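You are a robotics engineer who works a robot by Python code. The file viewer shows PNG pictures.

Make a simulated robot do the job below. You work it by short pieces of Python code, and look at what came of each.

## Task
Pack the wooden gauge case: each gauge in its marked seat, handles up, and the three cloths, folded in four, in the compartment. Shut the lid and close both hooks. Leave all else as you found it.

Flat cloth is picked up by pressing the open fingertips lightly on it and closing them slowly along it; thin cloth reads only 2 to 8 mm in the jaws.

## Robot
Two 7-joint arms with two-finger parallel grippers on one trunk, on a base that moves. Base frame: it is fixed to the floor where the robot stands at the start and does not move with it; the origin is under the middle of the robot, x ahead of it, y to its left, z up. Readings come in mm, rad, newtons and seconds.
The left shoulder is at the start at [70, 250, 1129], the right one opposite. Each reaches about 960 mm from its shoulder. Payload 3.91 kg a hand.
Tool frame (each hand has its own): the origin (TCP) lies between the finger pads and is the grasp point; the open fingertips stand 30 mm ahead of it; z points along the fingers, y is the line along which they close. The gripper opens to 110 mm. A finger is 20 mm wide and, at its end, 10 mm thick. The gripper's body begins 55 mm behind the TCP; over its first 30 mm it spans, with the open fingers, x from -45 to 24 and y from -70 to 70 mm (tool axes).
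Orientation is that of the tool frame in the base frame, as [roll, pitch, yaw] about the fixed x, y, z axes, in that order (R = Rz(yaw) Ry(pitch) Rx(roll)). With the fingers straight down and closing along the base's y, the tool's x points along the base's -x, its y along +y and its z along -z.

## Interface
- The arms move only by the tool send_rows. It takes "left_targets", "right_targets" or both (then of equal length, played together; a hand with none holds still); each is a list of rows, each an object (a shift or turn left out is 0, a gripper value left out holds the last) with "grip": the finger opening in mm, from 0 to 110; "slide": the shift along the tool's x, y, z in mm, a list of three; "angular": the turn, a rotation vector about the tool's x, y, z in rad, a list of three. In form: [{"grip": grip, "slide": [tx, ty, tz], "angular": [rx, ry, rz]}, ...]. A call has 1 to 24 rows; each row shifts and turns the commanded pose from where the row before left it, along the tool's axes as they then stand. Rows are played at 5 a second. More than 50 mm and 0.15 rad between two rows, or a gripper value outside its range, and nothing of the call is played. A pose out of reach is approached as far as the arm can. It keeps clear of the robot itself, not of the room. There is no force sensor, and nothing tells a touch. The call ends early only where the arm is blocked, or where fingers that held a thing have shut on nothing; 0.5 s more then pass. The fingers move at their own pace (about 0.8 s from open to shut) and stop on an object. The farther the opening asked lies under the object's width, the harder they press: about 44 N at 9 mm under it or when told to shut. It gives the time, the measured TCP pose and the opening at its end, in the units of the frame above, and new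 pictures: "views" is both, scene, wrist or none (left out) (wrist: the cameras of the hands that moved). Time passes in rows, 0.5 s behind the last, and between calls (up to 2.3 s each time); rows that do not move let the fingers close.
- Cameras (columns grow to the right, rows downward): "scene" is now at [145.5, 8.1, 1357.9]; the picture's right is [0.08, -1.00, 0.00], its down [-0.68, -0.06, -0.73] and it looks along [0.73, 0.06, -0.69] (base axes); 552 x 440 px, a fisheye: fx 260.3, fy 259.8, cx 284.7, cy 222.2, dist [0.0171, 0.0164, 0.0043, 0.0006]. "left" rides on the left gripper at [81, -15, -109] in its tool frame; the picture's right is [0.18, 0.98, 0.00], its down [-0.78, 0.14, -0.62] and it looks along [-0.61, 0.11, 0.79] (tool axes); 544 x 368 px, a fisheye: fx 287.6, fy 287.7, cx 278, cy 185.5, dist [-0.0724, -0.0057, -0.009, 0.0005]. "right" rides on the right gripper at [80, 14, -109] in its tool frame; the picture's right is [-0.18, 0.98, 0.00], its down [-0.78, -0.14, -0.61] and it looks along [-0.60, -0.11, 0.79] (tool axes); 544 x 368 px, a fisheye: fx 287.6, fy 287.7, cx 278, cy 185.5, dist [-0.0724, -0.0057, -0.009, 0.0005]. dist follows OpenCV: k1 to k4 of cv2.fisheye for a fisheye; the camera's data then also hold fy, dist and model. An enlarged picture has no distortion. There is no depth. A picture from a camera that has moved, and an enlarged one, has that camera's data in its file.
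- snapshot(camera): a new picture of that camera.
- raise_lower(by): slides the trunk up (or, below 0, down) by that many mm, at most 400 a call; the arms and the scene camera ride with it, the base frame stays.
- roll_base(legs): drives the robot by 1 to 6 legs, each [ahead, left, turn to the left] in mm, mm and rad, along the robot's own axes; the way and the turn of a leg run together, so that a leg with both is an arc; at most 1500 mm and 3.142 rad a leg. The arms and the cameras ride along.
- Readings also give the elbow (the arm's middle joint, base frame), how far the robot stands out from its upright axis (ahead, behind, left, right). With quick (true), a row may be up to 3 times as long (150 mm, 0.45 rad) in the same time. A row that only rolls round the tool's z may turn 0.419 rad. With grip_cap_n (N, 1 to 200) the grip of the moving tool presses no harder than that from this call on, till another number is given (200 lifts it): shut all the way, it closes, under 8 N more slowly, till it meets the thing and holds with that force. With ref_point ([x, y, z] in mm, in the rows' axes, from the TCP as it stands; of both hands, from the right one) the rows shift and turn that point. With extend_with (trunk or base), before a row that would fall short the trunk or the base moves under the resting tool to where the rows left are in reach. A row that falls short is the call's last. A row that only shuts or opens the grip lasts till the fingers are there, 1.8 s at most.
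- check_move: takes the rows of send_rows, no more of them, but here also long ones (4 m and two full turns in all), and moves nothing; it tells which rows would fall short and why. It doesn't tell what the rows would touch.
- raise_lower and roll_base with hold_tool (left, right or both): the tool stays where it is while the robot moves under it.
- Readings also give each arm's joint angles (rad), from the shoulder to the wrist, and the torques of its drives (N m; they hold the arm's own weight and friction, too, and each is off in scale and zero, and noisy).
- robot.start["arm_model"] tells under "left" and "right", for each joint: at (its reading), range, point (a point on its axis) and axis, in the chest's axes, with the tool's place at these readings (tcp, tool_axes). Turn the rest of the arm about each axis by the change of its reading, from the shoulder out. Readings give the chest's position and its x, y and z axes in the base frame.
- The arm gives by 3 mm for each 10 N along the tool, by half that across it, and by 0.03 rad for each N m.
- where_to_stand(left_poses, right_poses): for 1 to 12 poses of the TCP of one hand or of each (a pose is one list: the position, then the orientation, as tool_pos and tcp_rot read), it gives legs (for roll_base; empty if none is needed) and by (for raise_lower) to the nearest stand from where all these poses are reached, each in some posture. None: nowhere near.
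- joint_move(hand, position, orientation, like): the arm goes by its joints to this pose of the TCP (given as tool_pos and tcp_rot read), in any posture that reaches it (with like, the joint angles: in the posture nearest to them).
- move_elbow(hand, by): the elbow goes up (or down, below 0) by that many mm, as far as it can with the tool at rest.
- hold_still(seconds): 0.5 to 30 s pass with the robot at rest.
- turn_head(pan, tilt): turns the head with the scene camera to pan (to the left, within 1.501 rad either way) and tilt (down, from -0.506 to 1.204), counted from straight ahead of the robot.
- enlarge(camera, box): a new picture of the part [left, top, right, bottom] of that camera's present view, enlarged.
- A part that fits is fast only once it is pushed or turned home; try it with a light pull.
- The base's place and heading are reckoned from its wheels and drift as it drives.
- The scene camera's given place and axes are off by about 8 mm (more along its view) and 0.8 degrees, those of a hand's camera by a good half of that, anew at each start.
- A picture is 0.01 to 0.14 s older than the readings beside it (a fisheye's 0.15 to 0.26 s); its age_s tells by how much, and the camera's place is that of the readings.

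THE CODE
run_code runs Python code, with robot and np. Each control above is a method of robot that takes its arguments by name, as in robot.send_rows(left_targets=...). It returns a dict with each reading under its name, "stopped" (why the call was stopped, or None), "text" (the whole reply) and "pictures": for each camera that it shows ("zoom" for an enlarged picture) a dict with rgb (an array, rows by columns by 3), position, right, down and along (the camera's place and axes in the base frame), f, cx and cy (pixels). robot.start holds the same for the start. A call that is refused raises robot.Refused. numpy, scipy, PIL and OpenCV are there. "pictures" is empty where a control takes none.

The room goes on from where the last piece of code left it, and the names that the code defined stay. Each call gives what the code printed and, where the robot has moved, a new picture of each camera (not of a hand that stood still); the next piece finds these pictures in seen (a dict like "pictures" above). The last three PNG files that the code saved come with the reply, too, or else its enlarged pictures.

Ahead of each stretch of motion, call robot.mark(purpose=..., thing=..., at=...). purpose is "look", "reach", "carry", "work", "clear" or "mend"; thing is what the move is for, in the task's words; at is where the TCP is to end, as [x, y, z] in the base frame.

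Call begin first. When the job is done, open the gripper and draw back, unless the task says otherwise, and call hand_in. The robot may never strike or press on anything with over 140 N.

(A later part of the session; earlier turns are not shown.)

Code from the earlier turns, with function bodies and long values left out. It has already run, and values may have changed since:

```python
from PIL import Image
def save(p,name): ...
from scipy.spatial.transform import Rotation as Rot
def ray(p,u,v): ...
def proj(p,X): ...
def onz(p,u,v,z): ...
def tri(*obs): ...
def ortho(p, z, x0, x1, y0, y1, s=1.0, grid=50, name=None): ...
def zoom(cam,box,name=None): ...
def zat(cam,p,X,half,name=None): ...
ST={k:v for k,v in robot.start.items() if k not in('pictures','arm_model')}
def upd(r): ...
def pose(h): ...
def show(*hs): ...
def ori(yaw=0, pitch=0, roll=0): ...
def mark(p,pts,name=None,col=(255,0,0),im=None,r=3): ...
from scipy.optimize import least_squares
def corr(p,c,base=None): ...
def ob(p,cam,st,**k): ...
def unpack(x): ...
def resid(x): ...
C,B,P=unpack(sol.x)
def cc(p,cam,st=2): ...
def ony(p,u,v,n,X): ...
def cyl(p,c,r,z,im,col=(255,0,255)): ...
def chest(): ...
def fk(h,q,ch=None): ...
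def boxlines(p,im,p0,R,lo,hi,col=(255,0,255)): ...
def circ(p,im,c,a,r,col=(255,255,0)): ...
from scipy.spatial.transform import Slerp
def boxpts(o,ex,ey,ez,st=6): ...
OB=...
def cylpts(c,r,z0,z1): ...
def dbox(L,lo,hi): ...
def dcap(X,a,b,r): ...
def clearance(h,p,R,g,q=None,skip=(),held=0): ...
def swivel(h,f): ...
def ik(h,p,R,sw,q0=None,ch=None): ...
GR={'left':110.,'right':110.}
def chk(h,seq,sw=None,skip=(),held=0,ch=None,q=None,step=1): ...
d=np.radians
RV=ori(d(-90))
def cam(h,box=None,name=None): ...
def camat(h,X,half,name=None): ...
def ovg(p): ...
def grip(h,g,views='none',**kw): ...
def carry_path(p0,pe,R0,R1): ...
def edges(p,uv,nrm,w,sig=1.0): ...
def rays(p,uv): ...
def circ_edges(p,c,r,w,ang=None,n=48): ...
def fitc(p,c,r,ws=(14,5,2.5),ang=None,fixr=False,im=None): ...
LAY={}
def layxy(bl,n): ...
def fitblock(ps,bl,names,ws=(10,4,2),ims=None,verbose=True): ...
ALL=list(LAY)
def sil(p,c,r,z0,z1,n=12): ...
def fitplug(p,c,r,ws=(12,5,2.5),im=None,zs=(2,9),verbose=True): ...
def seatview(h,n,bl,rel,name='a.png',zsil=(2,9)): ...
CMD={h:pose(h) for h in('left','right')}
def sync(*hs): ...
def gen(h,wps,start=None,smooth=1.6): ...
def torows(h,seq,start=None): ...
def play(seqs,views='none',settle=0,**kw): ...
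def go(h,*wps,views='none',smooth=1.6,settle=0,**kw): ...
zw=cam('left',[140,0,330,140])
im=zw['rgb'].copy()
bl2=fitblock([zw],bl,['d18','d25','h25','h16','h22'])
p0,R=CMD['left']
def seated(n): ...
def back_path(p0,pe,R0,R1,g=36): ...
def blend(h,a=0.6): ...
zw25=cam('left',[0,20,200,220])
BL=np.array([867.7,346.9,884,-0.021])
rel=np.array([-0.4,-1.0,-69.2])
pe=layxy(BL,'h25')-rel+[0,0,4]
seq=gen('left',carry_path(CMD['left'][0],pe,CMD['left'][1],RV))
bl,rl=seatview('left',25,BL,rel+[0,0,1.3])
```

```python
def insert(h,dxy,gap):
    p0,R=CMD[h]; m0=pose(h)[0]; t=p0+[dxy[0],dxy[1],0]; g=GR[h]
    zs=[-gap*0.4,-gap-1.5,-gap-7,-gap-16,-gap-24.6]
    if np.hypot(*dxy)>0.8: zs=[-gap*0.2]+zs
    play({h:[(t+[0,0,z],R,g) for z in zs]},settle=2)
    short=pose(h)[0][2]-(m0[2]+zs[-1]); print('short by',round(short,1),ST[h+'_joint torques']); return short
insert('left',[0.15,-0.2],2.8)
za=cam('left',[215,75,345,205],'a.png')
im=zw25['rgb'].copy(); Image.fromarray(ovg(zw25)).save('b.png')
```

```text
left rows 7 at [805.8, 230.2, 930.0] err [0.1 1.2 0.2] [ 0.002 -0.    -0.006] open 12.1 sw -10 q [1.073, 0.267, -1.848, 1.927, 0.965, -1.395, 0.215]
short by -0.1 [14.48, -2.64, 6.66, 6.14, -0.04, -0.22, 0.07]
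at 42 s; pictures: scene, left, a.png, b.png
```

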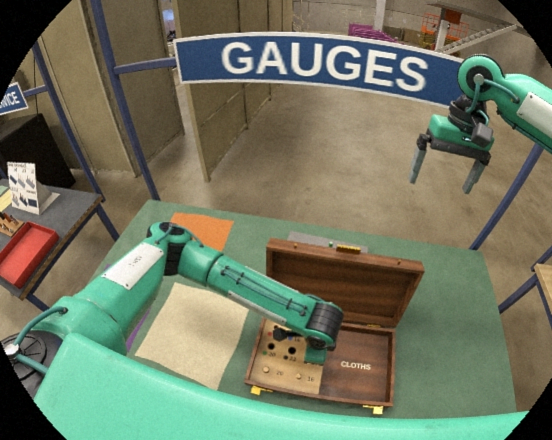

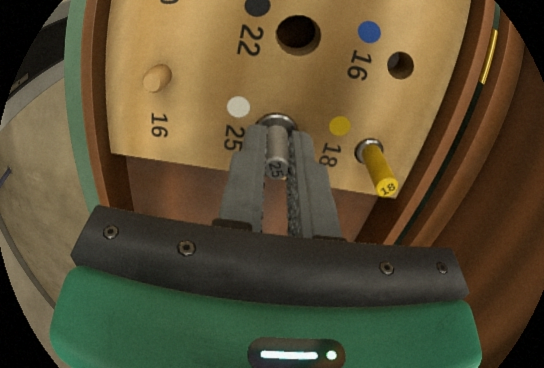

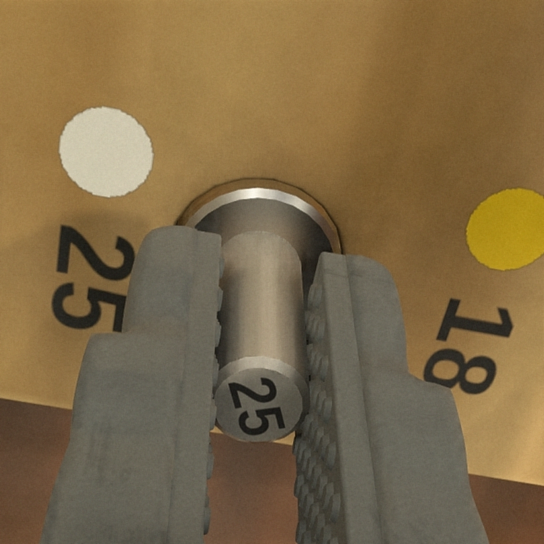

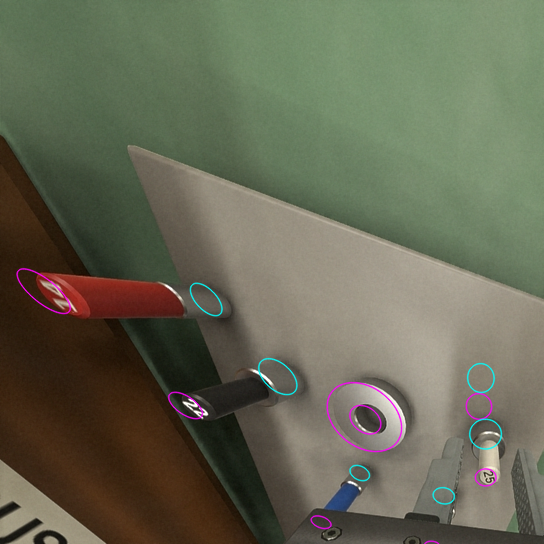

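```python
for n,uv in (('g14',(56,296)),('g22',(193,407)),('g25',(488,477))): print(n,onz(zw25,*uv,952.5),P[n])
print(onz(zw25,368,418,907.3),P['r20'])
seated(25)
def back_path(p0,pe,R0,R1,g=36,xw=1120):
    return [([p0[0],p0[1],980],R0,g),([min(p0[0],850)-5,p0[1]+12,1010],R0),([880,480,1040],R0),([1090,480,1045],R1),([max(xw,pe[0]),max(400,pe[1]),1040],R1),([max(pe[0],xw-15),pe[1],1015],R1),([pe[0],pe[1],pe[2]+22],R1),(pe,R1,None,0.6)]
pe=np.array([1090.8,233.5,961])
seq=gen('left',back_path(CMD['left'][0],pe,RV,RV))
chk('left',seq,skip=('g16','s25'),sw=d(-5)); print(len(seq))
```

```text
g14 [1023.318  339.723  952.5  ] [1022.691  340.714  954.2  ]
g22 [1048.344  303.634  952.5  ] [1047.366  304.745  954.2  ]
g25 [1193.224  288.677  952.5  ] [1191.395  289.433  953.997]
[1108.432  292.281  907.3  ] [1107.186  291.538  909.341]
min [((14.1, 'lid', 'fore'), 20, np.float64(0.0)), ((20.0, 'lid', 'fore'), 19, np.float64(0.0)), ((30.4, 's18', 'fing'), 0, np.float64(0.0))] max ikerr 0.0 q [ 1.21  0.14 -1.64  1.16  1.29 -1.32 -0.51]
21
at 42 s; pictures: none, as the robot has not moved
```

```python
robot.mark(purpose='reach',thing='plug gauge 16',at=[float(x) for x in pe])
def release_and(h,wps,g=34,settle=2,**kw):
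    p0,R=CMD[h]
    seq=[(p0,R,g)]+gen(h,wps,start=(p0,R,g))
    return play({h:seq},settle=settle,**kw)
blend('left',0.5)
release_and('left',back_path(CMD['left'][0],pe,RV,RV))
za=cam('left',[215,95,345,225],'a.png')
```

```text
left rows 24 at [1090.7, 233.4, 961.4] err [-0.1 -0.1  0.4] [-0.002  0.004  0.003] open 34.0 sw -1 q [1.251, 0.141, -1.7, 1.157, 1.342, -1.286, -0.494]
at 47 s; pictures: scene, left, a.png
```

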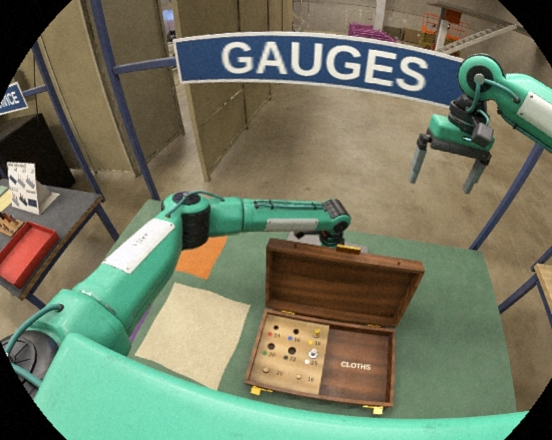

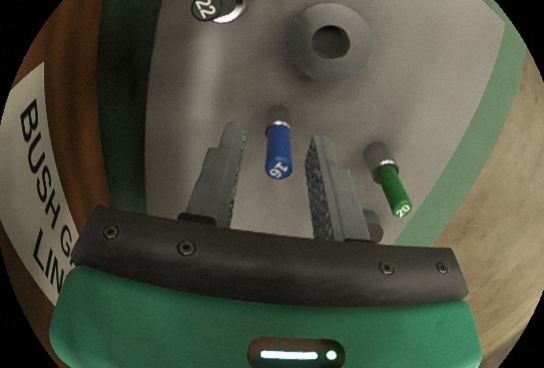

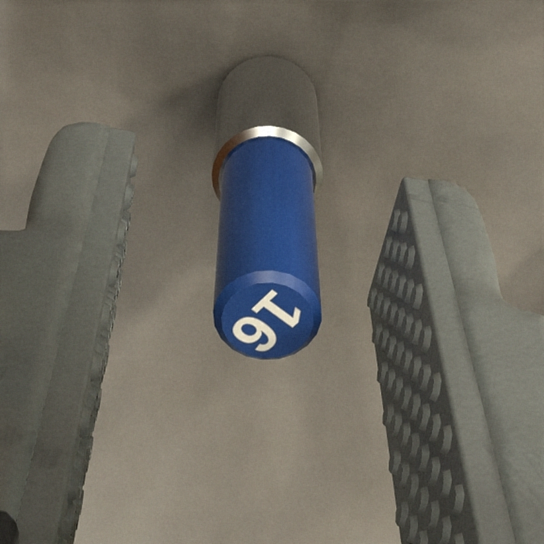

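```python
V16=(cam('left',[180,0,430,230]),pose('left'))
blend('left',0.5); grip('left',3)
def carry_path(p0,pe,R0,R1,xw=1120,Rm=None):
    Rm=Rm or R0
    return [([p0[0]+2,p0[1],p0[2]+25],R0),([max(p0[0],xw-15),p0[1],1040],R0),([max(xw,p0[0]),max(400,p0[1]),1050],R0),([1090,480,1050],Rm),([880,480,1045],R1),([pe[0]-12,pe[1]+10,1020],R1),([pe[0],pe[1],pe[2]+22],R1),(pe,R1,None,0.5)]
BL=np.array([867.7,347.0,884,-0.021]); rel=np.array([0,-1.3,-70.])
pe=layxy(BL,'h16')-rel+[0,0,3.5]
seq=gen('left',carry_path(CMD['left'][0],pe,CMD['left'][1],RV))
chk('left',seq,skip=('g16',),held=60)
robot.mark(purpose='carry',thing='plug gauge 16',at=[float(x) for x in pe-[0,0,28]])
play({'left':seq},settle=3)
bl,rl=seatview('left',16,BL,rel+[0,0,1.3])
```

```text
left opening 11.7 [1090.9, 233.5, 961.5]
min [((13.1, 'lid', 'body'), 18, np.float64(0.0)), ((15.2, 'lid', 'body'), 17, np.float64(0.0)), ((24.7, 'r20', 'held'), 0, np.float64(0.0))] max ikerr 0.0 q [ 1.21  0.42 -1.85  1.95  1.09 -1.32  0.07]
left rows 22 at [866.1, 288.8, 957.2] err [-0.3  0.5 -0.3] [0.003 0.002 0.003] open 11.7 sw -5 q [1.15, 0.429, -1.791, 1.943, 1.059, -1.367, 0.049]
block [867.768 347.122 883.44   -0.02 ] inliers 0.84 460
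plug [865.87 289.32 888.55] inl 1.0 64
rel tcp [ -0.23   0.52 -68.65] to hole [ 0.72 -2.19 -5.11] hole-tcp [  0.49  -1.67 -73.76]
at 52 s; pictures: scene, left, a.png, raw.png
```

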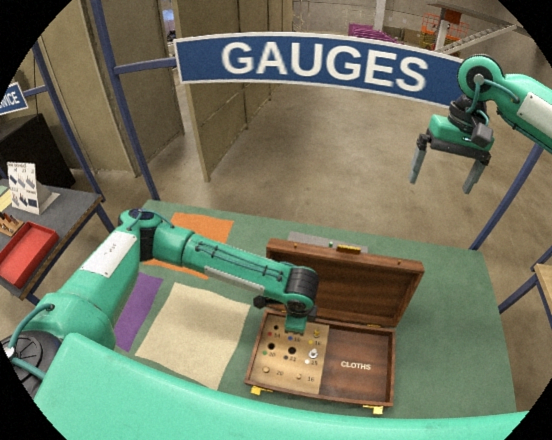

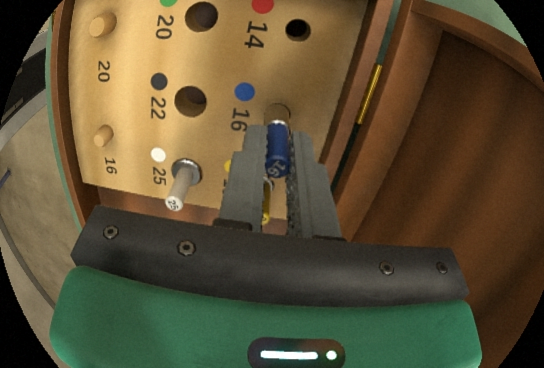

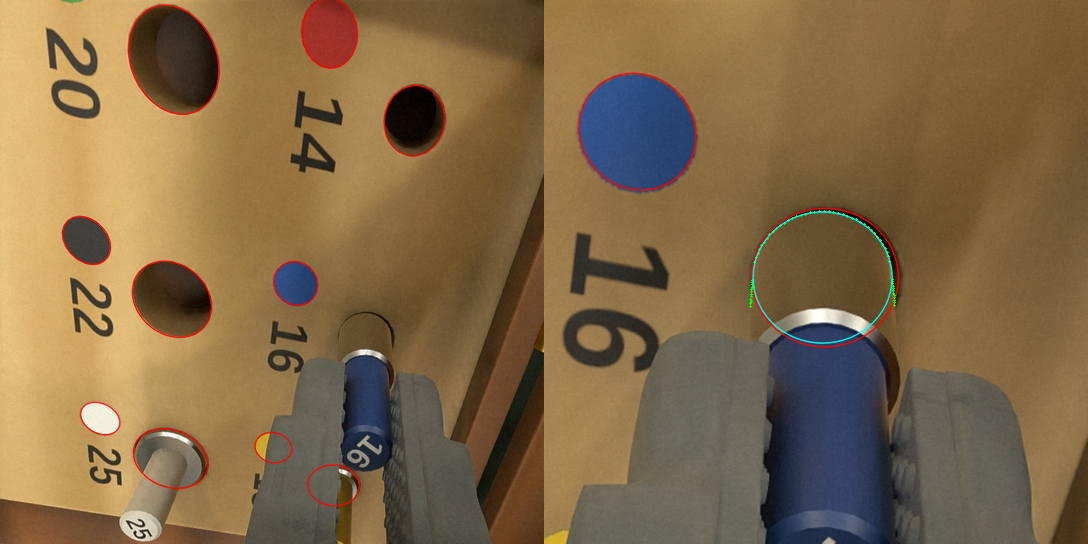

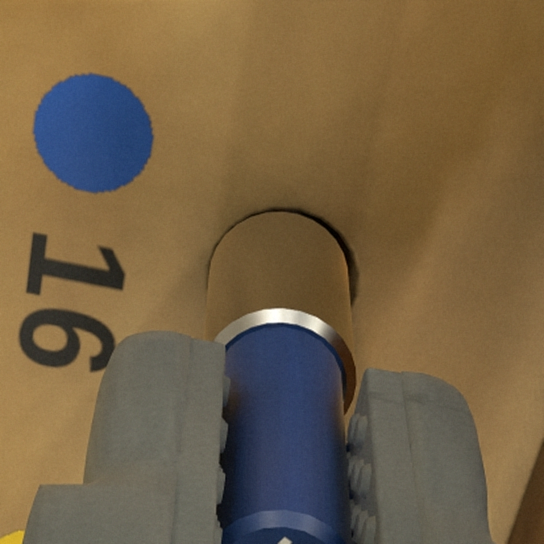

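```python
insert('left',[0.65,-2.2],3.6)
za=cam('left',[215,75,345,205],'a.png')
Image.fromarray(ovg(V16[0])).save('b.png')
```

```text
left rows 8 at [866.6, 287.3, 930.0] err [-0.5  1.2  0.7] [0.002 0.002 0.003] open 11.7 sw -4 q [1.124, 0.414, -1.822, 1.892, 1.026, -1.321, 0.04]
short by 1.0 [15.53, -0.42, 6.27, 4.66, -0.2, -0.24, 0.04]
at 54 s; pictures: scene, left, a.png, b.png
```

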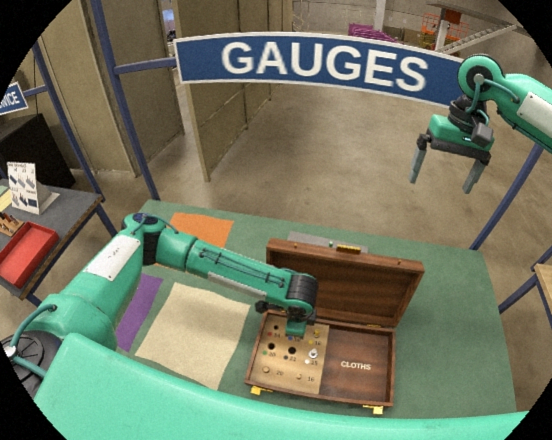

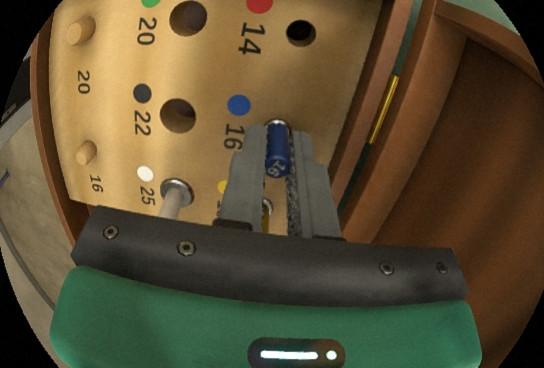

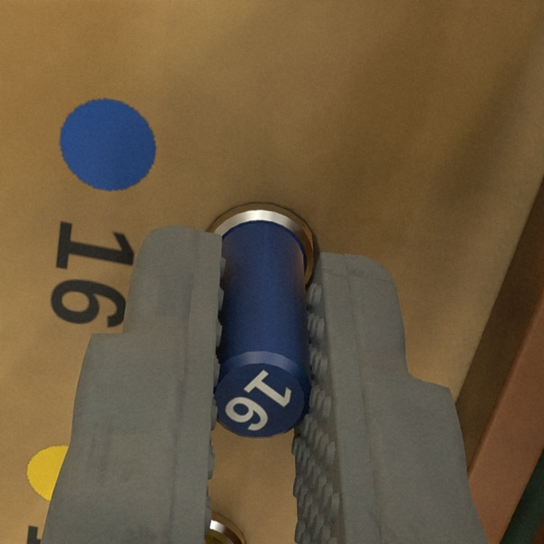

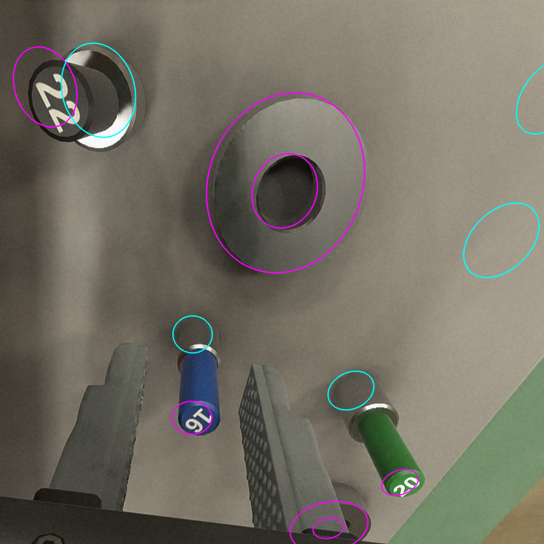

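```python
seated(16)
print(onz(V16[0],57,100,952.5),onz(V16[0],405,486,952.5),onz(V16[0],199,420,952.5),onz(V16[0],290,193,907.3))
def lean_grasp(xy,a,yaw=-180):
    R=ori(d(yaw),d(a)); return np.r_[xy,944]-R.apply([0,0,18]),R
def lean_in(p0,R0,pe,R1,g=30):
    zt=R1.apply([0,0,1]); Rm=Slerp([0,1],Rot.concatenate([R0,R1]))(0.3)
    return [([p0[0],p0[1],980],R0,g),([min(p0[0],850)-5,p0[1]+12,1010],R0),([880,485,1035],Rm),([1085,485,1030],R1),(pe-zt*55+[25,60,0],R1),(pe-zt*50+[5,0,0],R1),(pe-zt*22,R1),(pe,R1,None,0.6)]
pe,R22=lean_grasp([1049.3,303.3],15)
wps=lean_in(*CMD['left'],pe,R22); seq=gen('left',wps)
q=chk('left',seq,skip=('g22','s16'),sw=d(-4)); print(len(seq),pe)
print([clearance('left',p,R,g,None,('g22','s16'))[0] for p,R,g in seq])
```

```text
[1049.227  303.264  952.5  ] [1167.129  218.271  952.5  ] [1091.594  232.511  952.5  ] [1109.489  291.438  907.3  ]
min [((9.0, 'lid', 'body'), 0, np.float64(0.0)), ((12.6, 'g14', 'fing'), 20, np.float64(0.0)), ((14.6, 'g14', 'fing'), 19, np.float64(0.0))] max ikerr 0.0 q [ 1.2   0.28 -1.62  1.22  1.51 -1.46 -2.19]
21 [1053.959  303.3    961.387]
[(9.0, 'lid', 'body'), (25.6, 'lid', 'body'), (42.7, 'lid', 'body'), (38.3, 'lid', 'body'), (34.3, 'lid', 'body'), (41.9, 'lid', 'body'), (48.5, 'lid', 'body'), (39.7, 'lid', 'body'), (29.3, 'lid', 'body'), (27.1, 'lid', 'body'), (28.0, 'lid', 'body'), (30.1, 'lid', 'body'), (35.7, 'lid', 'body'), (48.2, 'lid', 'body'), (50.2, 'lid', 'body'), (50.2, 'lid', 'body'), (53.5, 'lid', 'body'), (47.5, 'lid', 'body'), (27.6, 'g14', 'fing'), (14.6, 'g14', 'fing'), (12.6, 'g14', 'fing')]
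at 54 s; pictures: none, as the robot has not moved
```

```python
robot.mark(purpose='reach',thing='plug gauge 22',at=[float(x) for x in pe])
blend('left',0.5)
release_and('left',wps,g=30,settle=2)
za=cam('left',[215,75,345,205],'a.png'); V22=(cam('left',[130,30,370,230]),pose('left'))
print(onz(za,270,420,952.5))
```

```text
left rows 24 at [1054.7, 302.9, 961.1] err [ 0.7 -0.4 -0.3] [-0.002 -0.002  0.004] open 29.8 sw 4 q [1.285, 0.267, -1.763, 1.215, 1.616, -1.37, -2.19]
[1048.178  301.549  952.5  ]
at 59 s; pictures: scene, left, a.png
```

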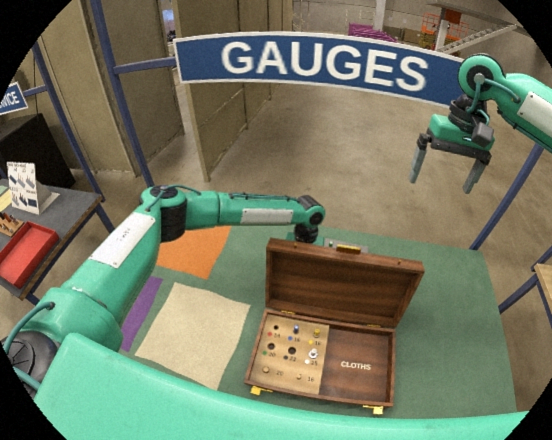

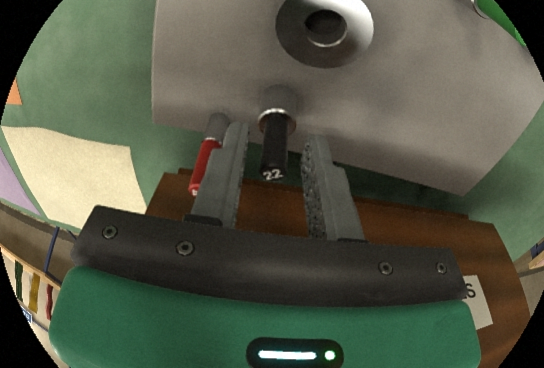

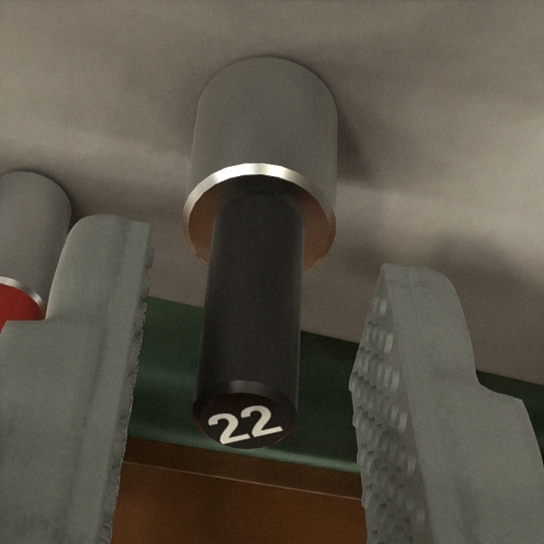

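```python
t=onz(za,246,422,952.5); print(t)
c=fitplug(za,np.r_[t[:2],893.5],11); print(c-pose('left')[0])
blend('left',0.5); grip('left',3)
relg=np.array([t[0]-pose('left')[0][0],0,891.8-pose('left')[0][2]]); print(relg)
Rg=CMD['left'][1]; R1=Rot.from_euler('z',d(90))*Rg; rel=Rot.from_euler('z',d(90)).apply(relg)
def lean_out(p0,R0,pe,R1):
    zt=R0.apply([0,0,1]); Rm=Slerp([0,1],Rot.concatenate([R0,R1]))(0.7)
    return [(p0+[2,0,8],R0),(p0+[32,0,70],R0),(p0+[50,70,85],R0),([1085,485,1050],R0),([880,490,1045],Rm),([pe[0]-8,pe[1]+15,1020],R1),([pe[0],pe[1],pe[2]+22],R1),(pe,R1,None,0.5)]
pe=layxy(BL,'h22')-rel+[0,0,5]
seq=gen('left',lean_out(*CMD['left'],pe,R1))
chk('left',seq,skip=('g22',),held=60); print(pe,[clearance('left',p,R,g,None,('g22',),60)[0] for p,R,g in seq])
```

```text
[1047.104  304.414  952.5  ]
plug [1049.61  304.48  893.47] inl 1.0 64
[ -5.094   1.582 -67.629]
left opening 11.7 [1054.8, 303.1, 961.0]
[ -7.696   0.    -69.2  ]
min [((13.3, 'r20', 'held'), 0, np.float64(0.0)), ((31.4, 'r20', 'held'), 1, np.float64(0.0)), ((35.6, 'lid', 'body'), 8, np.float64(0.0))] max ikerr 0.0 q [ 1.24  0.54 -2.    2.15  0.92 -1.01  0.23]
[806.453 295.969 958.2  ] [(13.3, 'r20', 'held'), (31.4, 'r20', 'held'), (50.5, 'lid', 'body'), (57.5, 'lid', 'body'), (53.8, 'lid', 'body'), (48.9, 'lid', 'body'), (49.5, 'lid', 'body'), (39.4, 'lid', 'body'), (35.6, 'lid', 'body'), (35.7, 'lid', 'body'), (36.8, 'lid', 'body'), (41.0, 'lid', 'body'), (51.9, 'lid', 'body'), (61.8, 'lid', 'body'), (60.0, 'lid', 'body'), (60.4, 'lid', 'body'), (58.3, 'case', 'held'), (60.3, 's16', 'held'), (43.1, 's16', 'held'), (37.9, 's16', 'held'), (37.9, 's16', 'held')]
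at 60 s; pictures: scene, left
```

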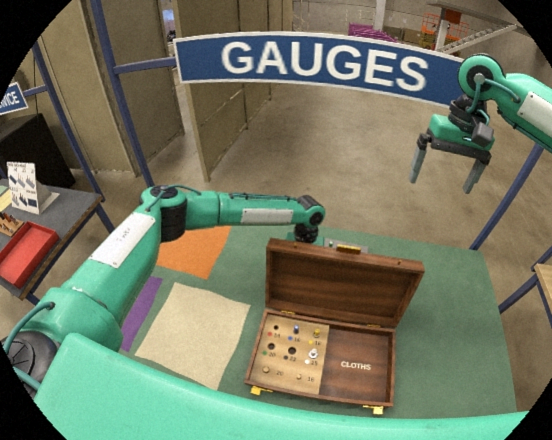

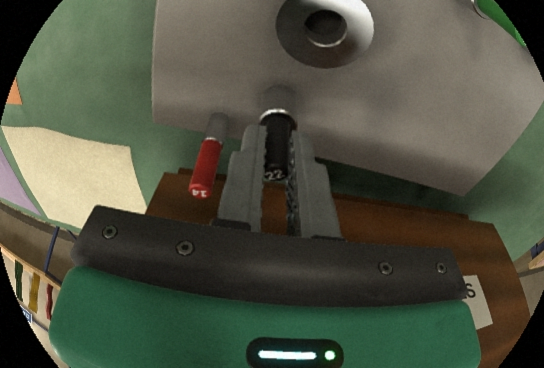

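```python
V22b=(cam('left',[160,90,300,230]),pose('left'))
rel=np.array([0,-5.3,-69.2]); pe=layxy(BL,'h22')-rel+[0,0,5]
def lean_out(p0,R0,pe,R1):
    Rm=Slerp([0,1],Rot.concatenate([R0,R1]))(0.7)
    return [(p0+[5,0,25],R0),(p0+[28,0,75],R0),(p0+[50,70,85],R0),([1085,485,1050],R0),([880,490,1045],Rm),([pe[0]-8,pe[1]+15,1020],R1),([pe[0],pe[1],pe[2]+22],R1),(pe,R1,None,0.5)]
seq=gen('left',lean_out(*CMD['left'],pe,R1))
robot.mark(purpose='carry',thing='plug gauge 22',at=[float(x) for x in pe-[0,0,30]])
play({'left':seq},settle=3)
bl,rl=seatview('left',22,BL,rel+[0,0,1.3],zsil=(2,16))
```

```text
left rows 25 at [805.9, 294.1, 957.3] err [-0.6  0.5 -0.9] [ 0.001 -0.001 -0.004] open 11.7 sw -6 q [1.07, 0.583, -1.813, 2.143, 0.892, -1.134, 0.113]
block [868.21  346.952 883.947  -0.021] inliers 0.68 487
plug [805.85 289.09 888.76] inl 0.97 64
rel tcp [ -0.05  -5.01 -68.54] to hole [ 1.14 -0.9  -4.81] hole-tcp [  1.09  -5.91 -73.35]
at 66 s; pictures: scene, left, a.png, raw.png
```

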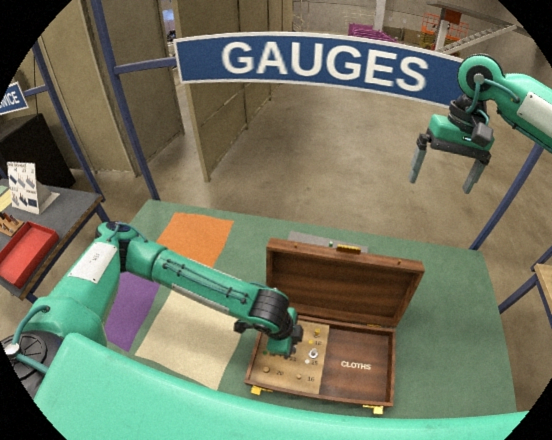

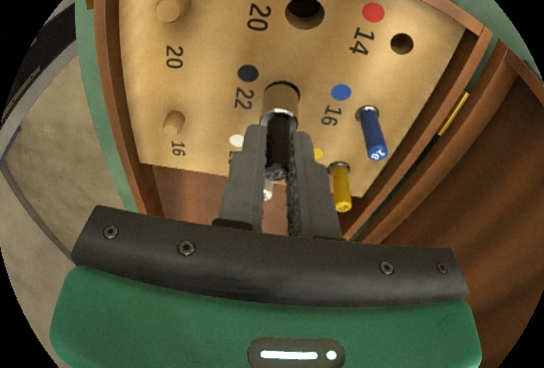

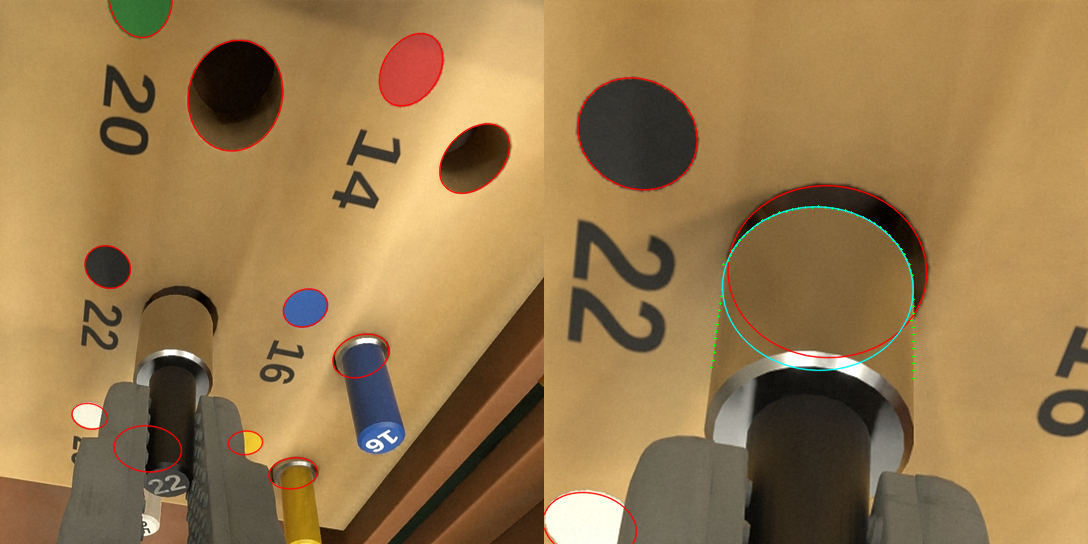

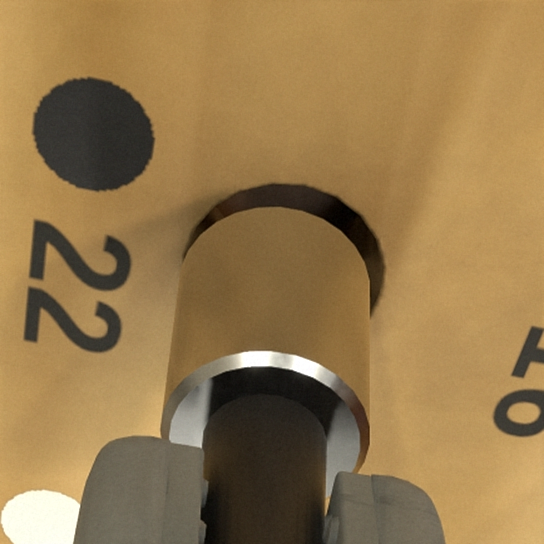

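```python
insert('left',[1.1,-0.8],3.5)
za=cam('left',[215,55,345,185],'a.png')
im=V22b[0]['rgb'].copy(); Image.fromarray(ovg(V22b[0])).save('b.png')
```

```text
left rows 8 at [806.9, 293.4, 929.9] err [-0.7  0.6 -0.2] [ 0.001 -0.003 -0.003] open 11.7 sw -7 q [1.028, 0.572, -1.831, 2.086, 0.853, -1.096, 0.093]
short by 0.7 [13.31, 1.14, 5.8, 6.51, -0.03, 0.09, 0.09]
at 67 s; pictures: scene, left, a.png, b.png
```

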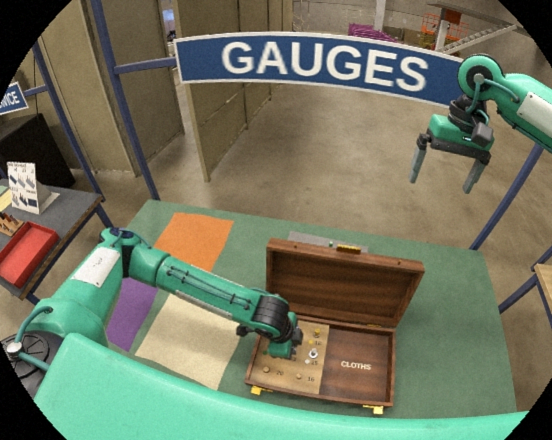

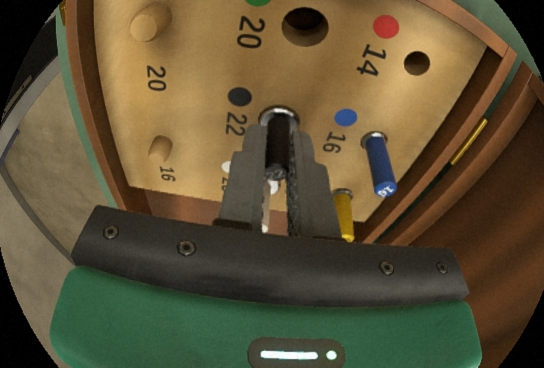

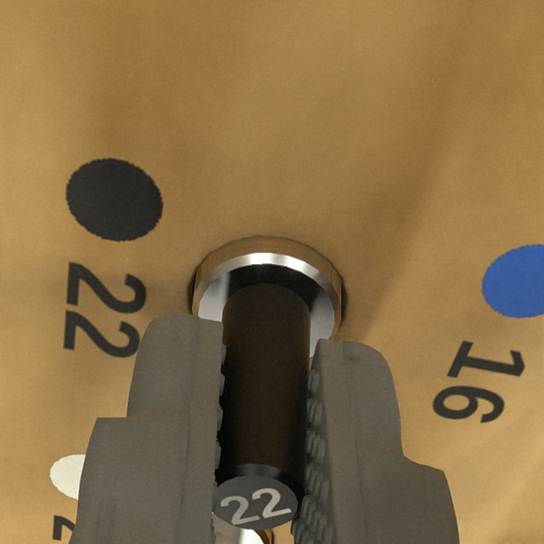

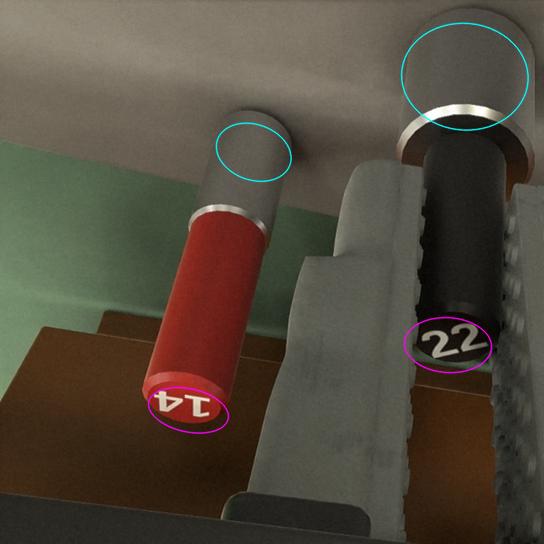

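```python
seated(22)
t=onz(V22b[0],181,404,954); print(t); c=fitplug(V22b[0],np.r_[t[:2],893.5],7,zs=(2,16))
pe,R14=lean_grasp([1024.3,340.8],27)
wps=lean_in(*CMD['left'],pe,R14,g=32); seq=gen('left',wps)
q=chk('left',seq,skip=('g14','s22'),sw=d(-4)); print(len(seq),pe)
print([clearance('left',p,R,g,None,('g14','s22'))[0] for p,R,g in seq])
```

```text
[1023.9    341.789  954.   ]
plug [1022.61  341.21  890.89] inl 0.85 60
min [((24.2, 'lid', 'fore'), 19, np.float64(0.0)), ((26.5, 'lid', 'body'), 18, np.float64(0.0)), ((31.6, 's16', 'fing'), 0, np.float64(0.0))] max ikerr 0.0 q [ 1.18  0.32 -1.6   1.17  1.65 -1.59 -2.29]
20 [1032.472  340.8    960.038]
[(31.6, 's16', 'fing'), (41.1, 's16', 'fing'), (66.7, 's16', 'fing'), (61.0, 'lid', 'body'), (52.6, 'lid', 'body'), (53.1, 'lid', 'body'), (55.1, 'lid', 'body'), (45.6, 'lid', 'body'), (38.6, 'lid', 'body'), (36.7, 'lid', 'body'), (35.9, 'lid', 'body'), (37.6, 'lid', 'body'), (46.9, 'lid', 'body'), (60.0, 'lid', 'body'), (59.7, 'lid', 'body'), (58.3, 'lid', 'body'), (50.7, 'lid', 'body'), (36.3, 'lid', 'body'), (26.5, 'lid', 'body'), (24.7, 'lid', 'body')]
at 67 s; pictures: none, as the robot has not moved
```

```python
robot.mark(purpose='reach',thing='plug gauge 14',at=[float(x) for x in pe])
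blend('left',0.5)
release_and('left',wps,g=32,settle=2)
za=cam('left',[215,65,345,195],'a.png')
c=fitplug(za,[1024.3,341,893.5],7,zs=(2,18)); print(c-pose('left')[0])
```

```text
left rows 23 at [1033.3, 341.3, 960.0] err [ 0.8  0.5 -0. ] [-0.001 -0.    -0.001] open 31.8 sw 5 q [1.265, 0.309, -1.761, 1.166, 1.77, -1.501, -2.304]
plug [1023.98  341.99  893.58] inl 0.84 64
[ -9.319   0.687 -66.417]
at 73 s; pictures: scene, left, a.png
```

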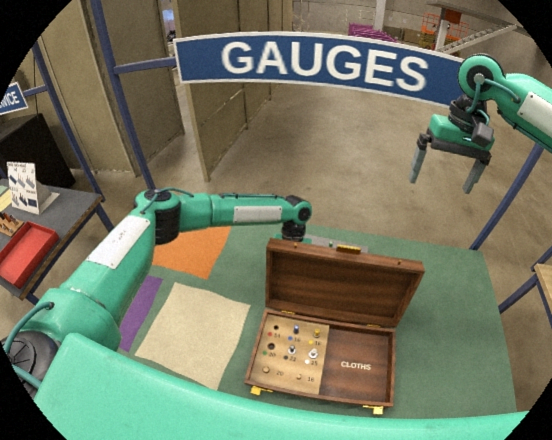

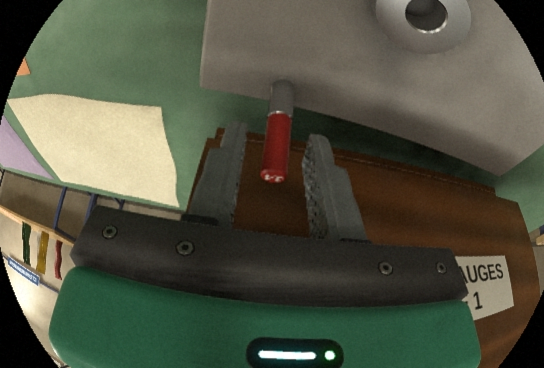

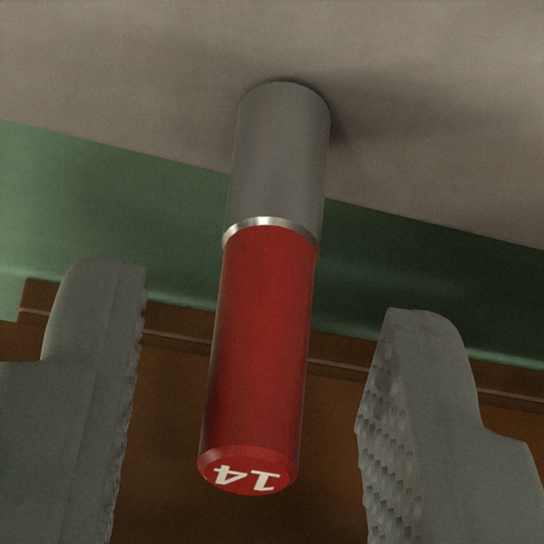

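```python
blend('left',0.5); grip('left',3)
Rg=CMD['left'][1]; relg=np.array([-9.2,0,-68.0])
for y in(90,110,130,150):
    Rz=Rot.from_euler('z',d(y)); R1=Rz*Rg; rel=Rz.apply(relg); pe=layxy(BL,'h14')-rel+[0,0,-25]
    q,e=ik('left',pe,R1,d(-5),[1.1,.5,-1.8,2,1,-1,d(y-90)]); print(y,q.round(2),clearance('left',pe,R1,30,q,('g14',))[:3])
```

```text
left opening 11.6 [1033.6, 340.5, 959.9]
90 [ 0.89  0.82 -1.6   2.    1.08 -0.86 -0.37] [(5.5, 'lid', 'body'), (9.1, 'case', 'fing'), (42.6, 's16', 'fing')]
110 [ 0.88  0.83 -1.64  2.07  0.77 -0.85  0.18] [(8.3, 'case', 'fing'), (12.6, 'lid', 'body'), (35.9, 's16', 'fing')]
130 [ 0.9   0.8  -1.73  2.13  0.49 -0.95  0.74] [(8.8, 'case', 'fing'), (15.8, 'lid', 'fing'), (29.1, 's16', 'fing')]
150 [ 0.95  0.72 -1.83  2.15  0.33 -1.13  1.23] [(8.3, 'case', 'fing'), (19.8, 'lid', 'fing'), (26.7, 's16', 'fing')]
at 74 s; pictures: scene, left
```

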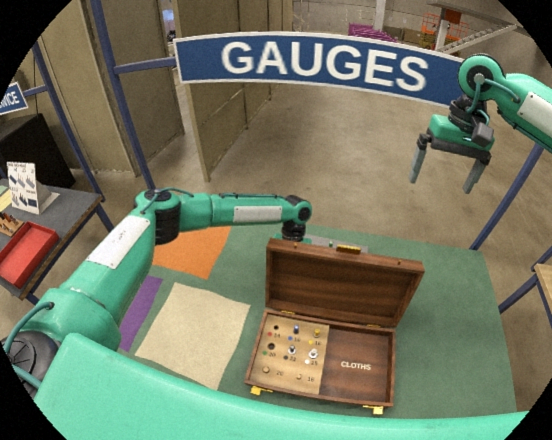

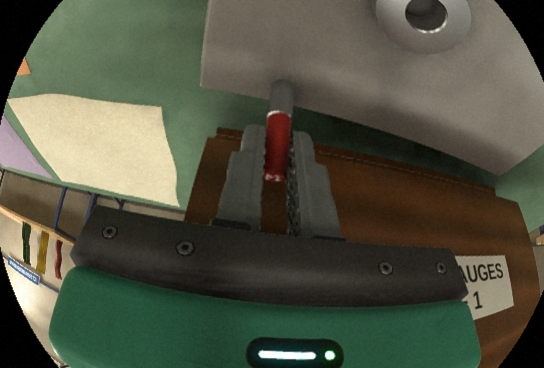

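```python
Rz=Rot.from_euler('z',d(115)); R1=Rz*Rg; rel=Rz.apply(relg); pe=layxy(BL,'h14')-rel+[0,0,5]
p0=CMD['left'][0]; Rm=Slerp([0,1],Rot.concatenate([Rg,R1]))
wps=[(p0+[6,0,22],Rg),(p0+[30,15,65],Rg),([1075,485,1035],Rm(0.1)),([880,490,1035],Rm(0.7)),([pe[0]-12,pe[1]+15,1015],R1),([pe[0],pe[1],pe[2]+22],R1),(pe,R1,None,0.5)]
seq=gen('left',wps); chk('left',seq,skip=('g14',),held=60)
robot.mark(purpose='carry',thing='plug gauge 14',at=[float(x) for x in pe-[0,0,30]])
play({'left':seq},settle=3)
def seatview(h,n,bl,rel,name='a.png',zsil=(2,9),names=None):
    p0,R=pose(h); c=p0+rel
    zh=camat(h,c,45); names=names or [k for k in ALL if k!='h%d'%n]
    zw=camat(h,np.mean([c]+[layxy(bl,k) for k in names],axis=0),100)
    ims=[zw['rgb'].copy(),zh['rgb'].copy()]
    bl=fitblock([zw,zh],bl,names,ims=ims)
    cyl(zh,layxy(bl,'h%d'%n),n/2+.7,bl[2],ims[1],(255,0,0))
    c=fitplug(zh,c,n/2,im=ims[1],zs=zsil); print('rel tcp',(c-p0).round(2),'to hole',(layxy(bl,'h%d'%n)-c).round(2),'hole-tcp',(layxy(bl,'h%d'%n)-p0).round(2))
    Image.fromarray(np.hstack(ims)).save(name); Image.fromarray(zh['rgb']).save('raw.png')
    return bl,c-p0
print(rel)
bl,rl=seatview('left',14,BL,rel+[0,0,1.3],zsil=(2,18),names=['d14','h20','d20','d22','d16','d25'])
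```

```text
min [((12.9, 'case', 'held'), 20, np.float64(0.0)), ((13.4, 'case', 'held'), 19, np.float64(0.0)), ((24.0, 'case', 'held'), 18, np.float64(0.0))] max ikerr 0.0 q [ 1.14  0.81 -1.9   2.15  0.71 -0.81  0.49]
left rows 24 at [863.8, 356.1, 956.3] err [-0.   0.8 -0.7] [-0.004 -0.001 -0.002] open 11.6 sw -2 q [0.988, 0.834, -1.728, 2.142, 0.726, -0.871, 0.379]
[  3.888  -8.338 -68.   ]
block [869.255 345.786 883.197  -0.022] inliers 0.63 336
plug [867.93 346.92 889.1 ] inl 1.0 64
rel tcp [  4.13  -9.18 -67.2 ] to hole [ 1.32 -1.13 -5.9 ] hole-tcp [  5.45 -10.31 -73.1 ]
at 79 s; pictures: scene, left, a.png, raw.png
```

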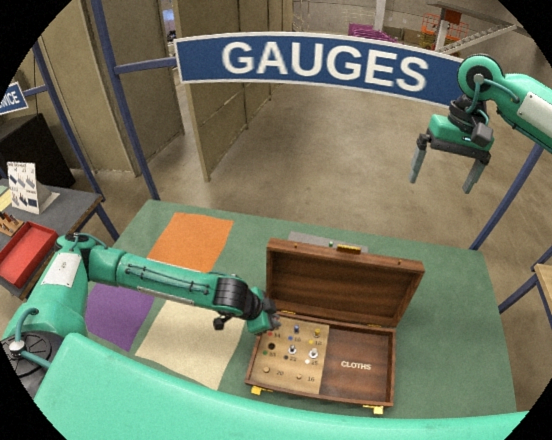

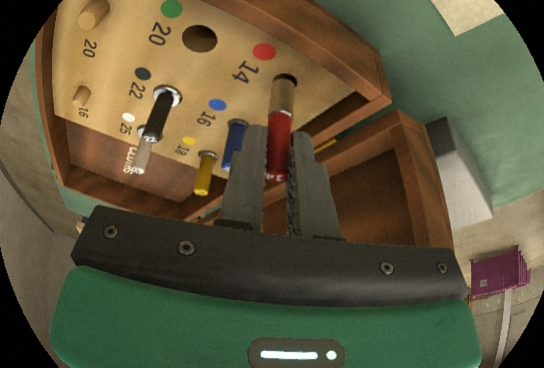

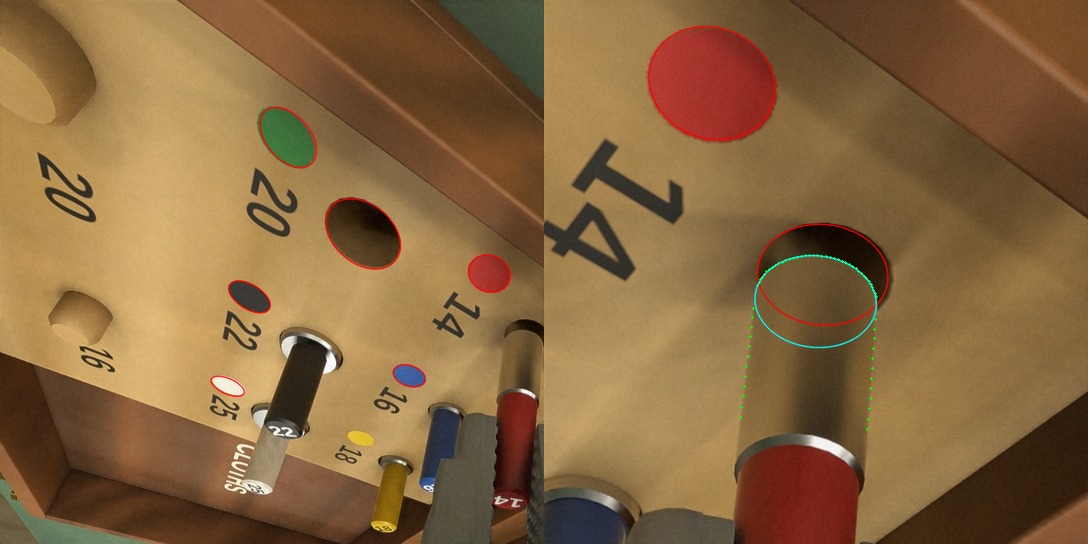

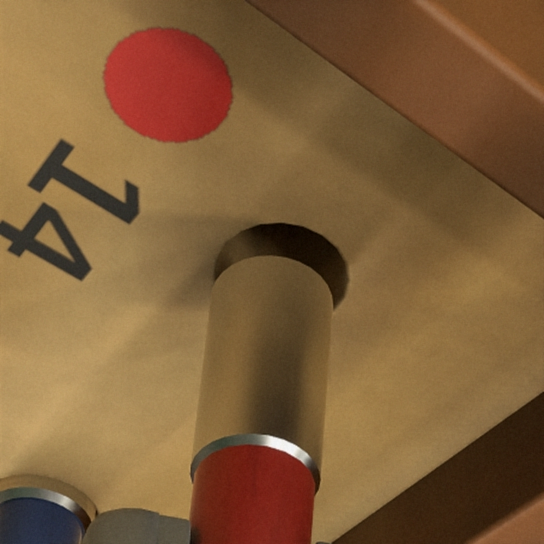

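```python
zs=camat('scene',P['h14']+[0,0,10],22)
im=zs['rgb'].copy(); Image.fromarray(im).save('a.png')
zh=camat('left',pose('left')[0]+rl,45); zw=cam('left',[120,0,320,160])
# 6-dof block fit
def fitblock6(ps,bl,names,extra=None):
    bl=np.array(bl,float); E=[]
    for k,p in enumerate(ps):
        for n in names:
            e=circ_edges(p,layxy(bl,n),LAY[n][1],4)
            if len(e)>8: E.append((k,n,rays(p,e)))
    if extra: E.append(extra)
    def rs(b):
        Rb=Rot.from_rotvec([b[4],b[5],0])*Rot.from_euler('z',b[3]); r=[]
        for k,n,D in E:
            o=Rb.inv().apply(ps[k]['position']-b[:3]); Dl=Rb.inv().apply(D); X=o-Dl*(o[2]/Dl[:,2])[:,None]; r.append(np.linalg.norm(X[:,:2]-LAY[n][0],axis=1)-LAY[n][1])
        return np.concatenate(r)
    s=least_squares(rs,np.r_[bl,0,0],loss='cauchy',f_scale=.15,x_scale=[1,1,1,.01,.01,.01]); print(s.x.round(3),np.mean(np.abs(s.fun)<.25)); return s.x
e=circ_edges(zh,layxy(bl,'h14'),7.7,5,ang=(0.5,3.4))
b6=fitblock6([zw,zh],bl,['d14','h20','d20','d22','d16','d25'],(1,'h14',rays(zh,e)))
print(b6[:3]-pose('left')[0]-rl)
```

```text
[868.973 346.858 884.57   -0.016   0.011  -0.006] 0.8255208333333334
[ 1.042 -0.062 -4.53 ]
at 79 s; pictures: a.png
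```

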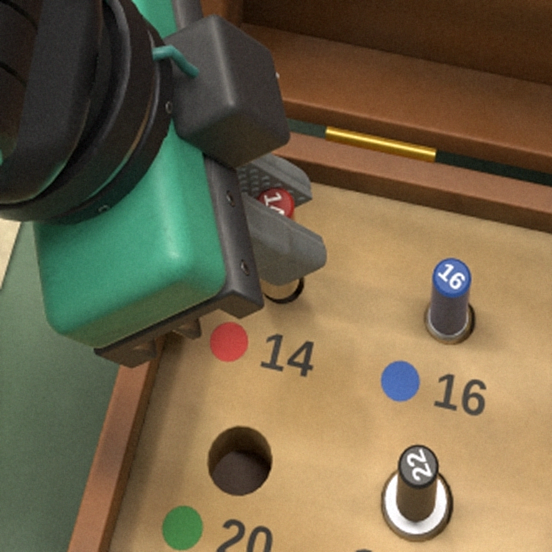

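```python
insert('left',[1.1,-0.3],3.3)
za=cam('left',[215,45,345,175],'a.png')
```

```text
left rows 8 at [864.8, 355.0, 928.6] err [-0.1 -0.  -0.5] [-0.004 -0.001 -0.002] open 11.6 sw -2 q [0.942, 0.813, -1.735, 2.082, 0.686, -0.833, 0.37]
short by 0.2 [12.07, 3.01, 6.08, 5.88, -0.13, 0.4, 0.14]
at 81 s; pictures: scene, left, a.png
```

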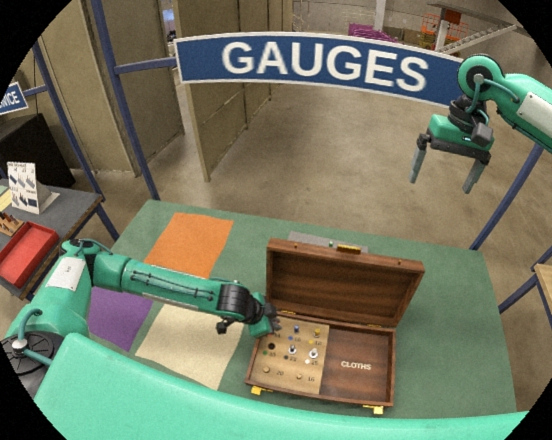

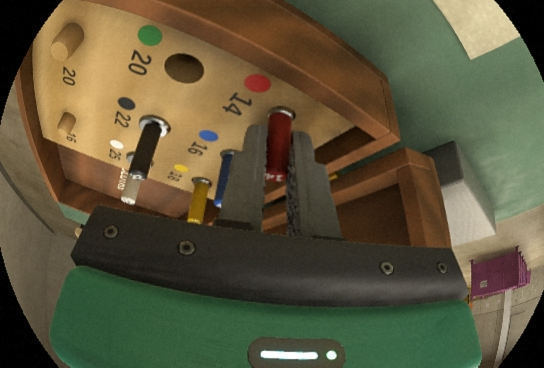

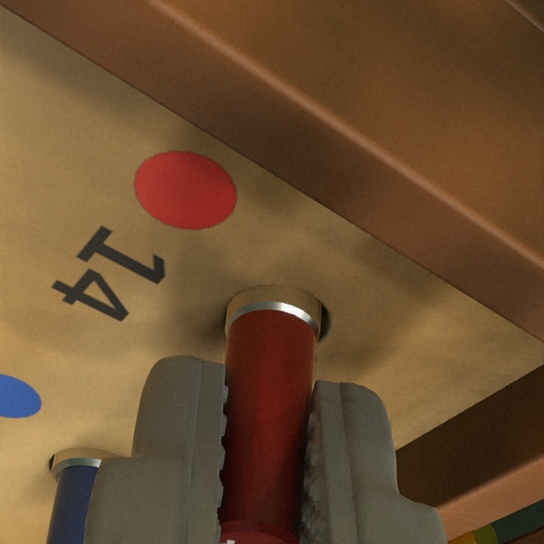

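```python
seated(14)
pe=np.array([1166.3,219.0,961]); blend('left',0.5); p0,R0=CMD['left']
wps=[(p0+[-6,10,50],R0,30),([860,485,1035],RV,36),([1090,485,1045],RV),([1150,330,1040],RV),([pe[0],pe[1],1015],RV),([pe[0],pe[1],pe[2]+22],RV),(pe,RV,None,0.6)]
seq=gen('left',wps,start=(p0,R0,30)); chk('left',seq,skip=('g20','s14'),sw=d(-3))
print(robot.check_move(left_targets=torows('left',seq))['text'])
```

```text
min [((18.6, 'lid', 'body'), 0, np.float64(0.0)), ((29.4, 'lid', 'body'), 1, np.float64(0.0)), ((33.5, 'lid', 'body'), 2, np.float64(0.0))] max ikerr 0.0 q [ 1.25 -0.06 -1.65  0.69  1.4  -1.29 -0.78]
every row is in reach
at 81 s; pictures: scene
```

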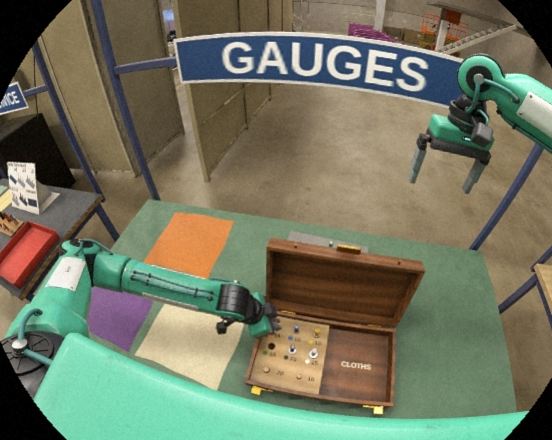

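```python
robot.mark(purpose='reach',thing='plug gauge 20',at=[float(x) for x in pe])
release_and('left',wps,g=30,settle=2)
za=cam('left',[215,95,345,225],'a.png'); V20=(cam('left',[100,0,330,230],'b.png'),pose('left'))
c=fitplug(za,np.r_[pe[:2],893.5],10); print(c-pose('left')[0])
```

```text
left rows 23 at [1167.1, 219.2, 960.7] err [ 0.8  0.2 -0.3] [0.001 0.002 0.   ] open 36.6 sw 2 q [1.272, -0.059, -1.723, 0.696, 1.475, -1.257, -0.775]
plug [1166.31  221.18  892.48] inl 0.74 62
[ -0.79    1.977 -68.219]
at 87 s; pictures: scene, left, a.png, b.png
```

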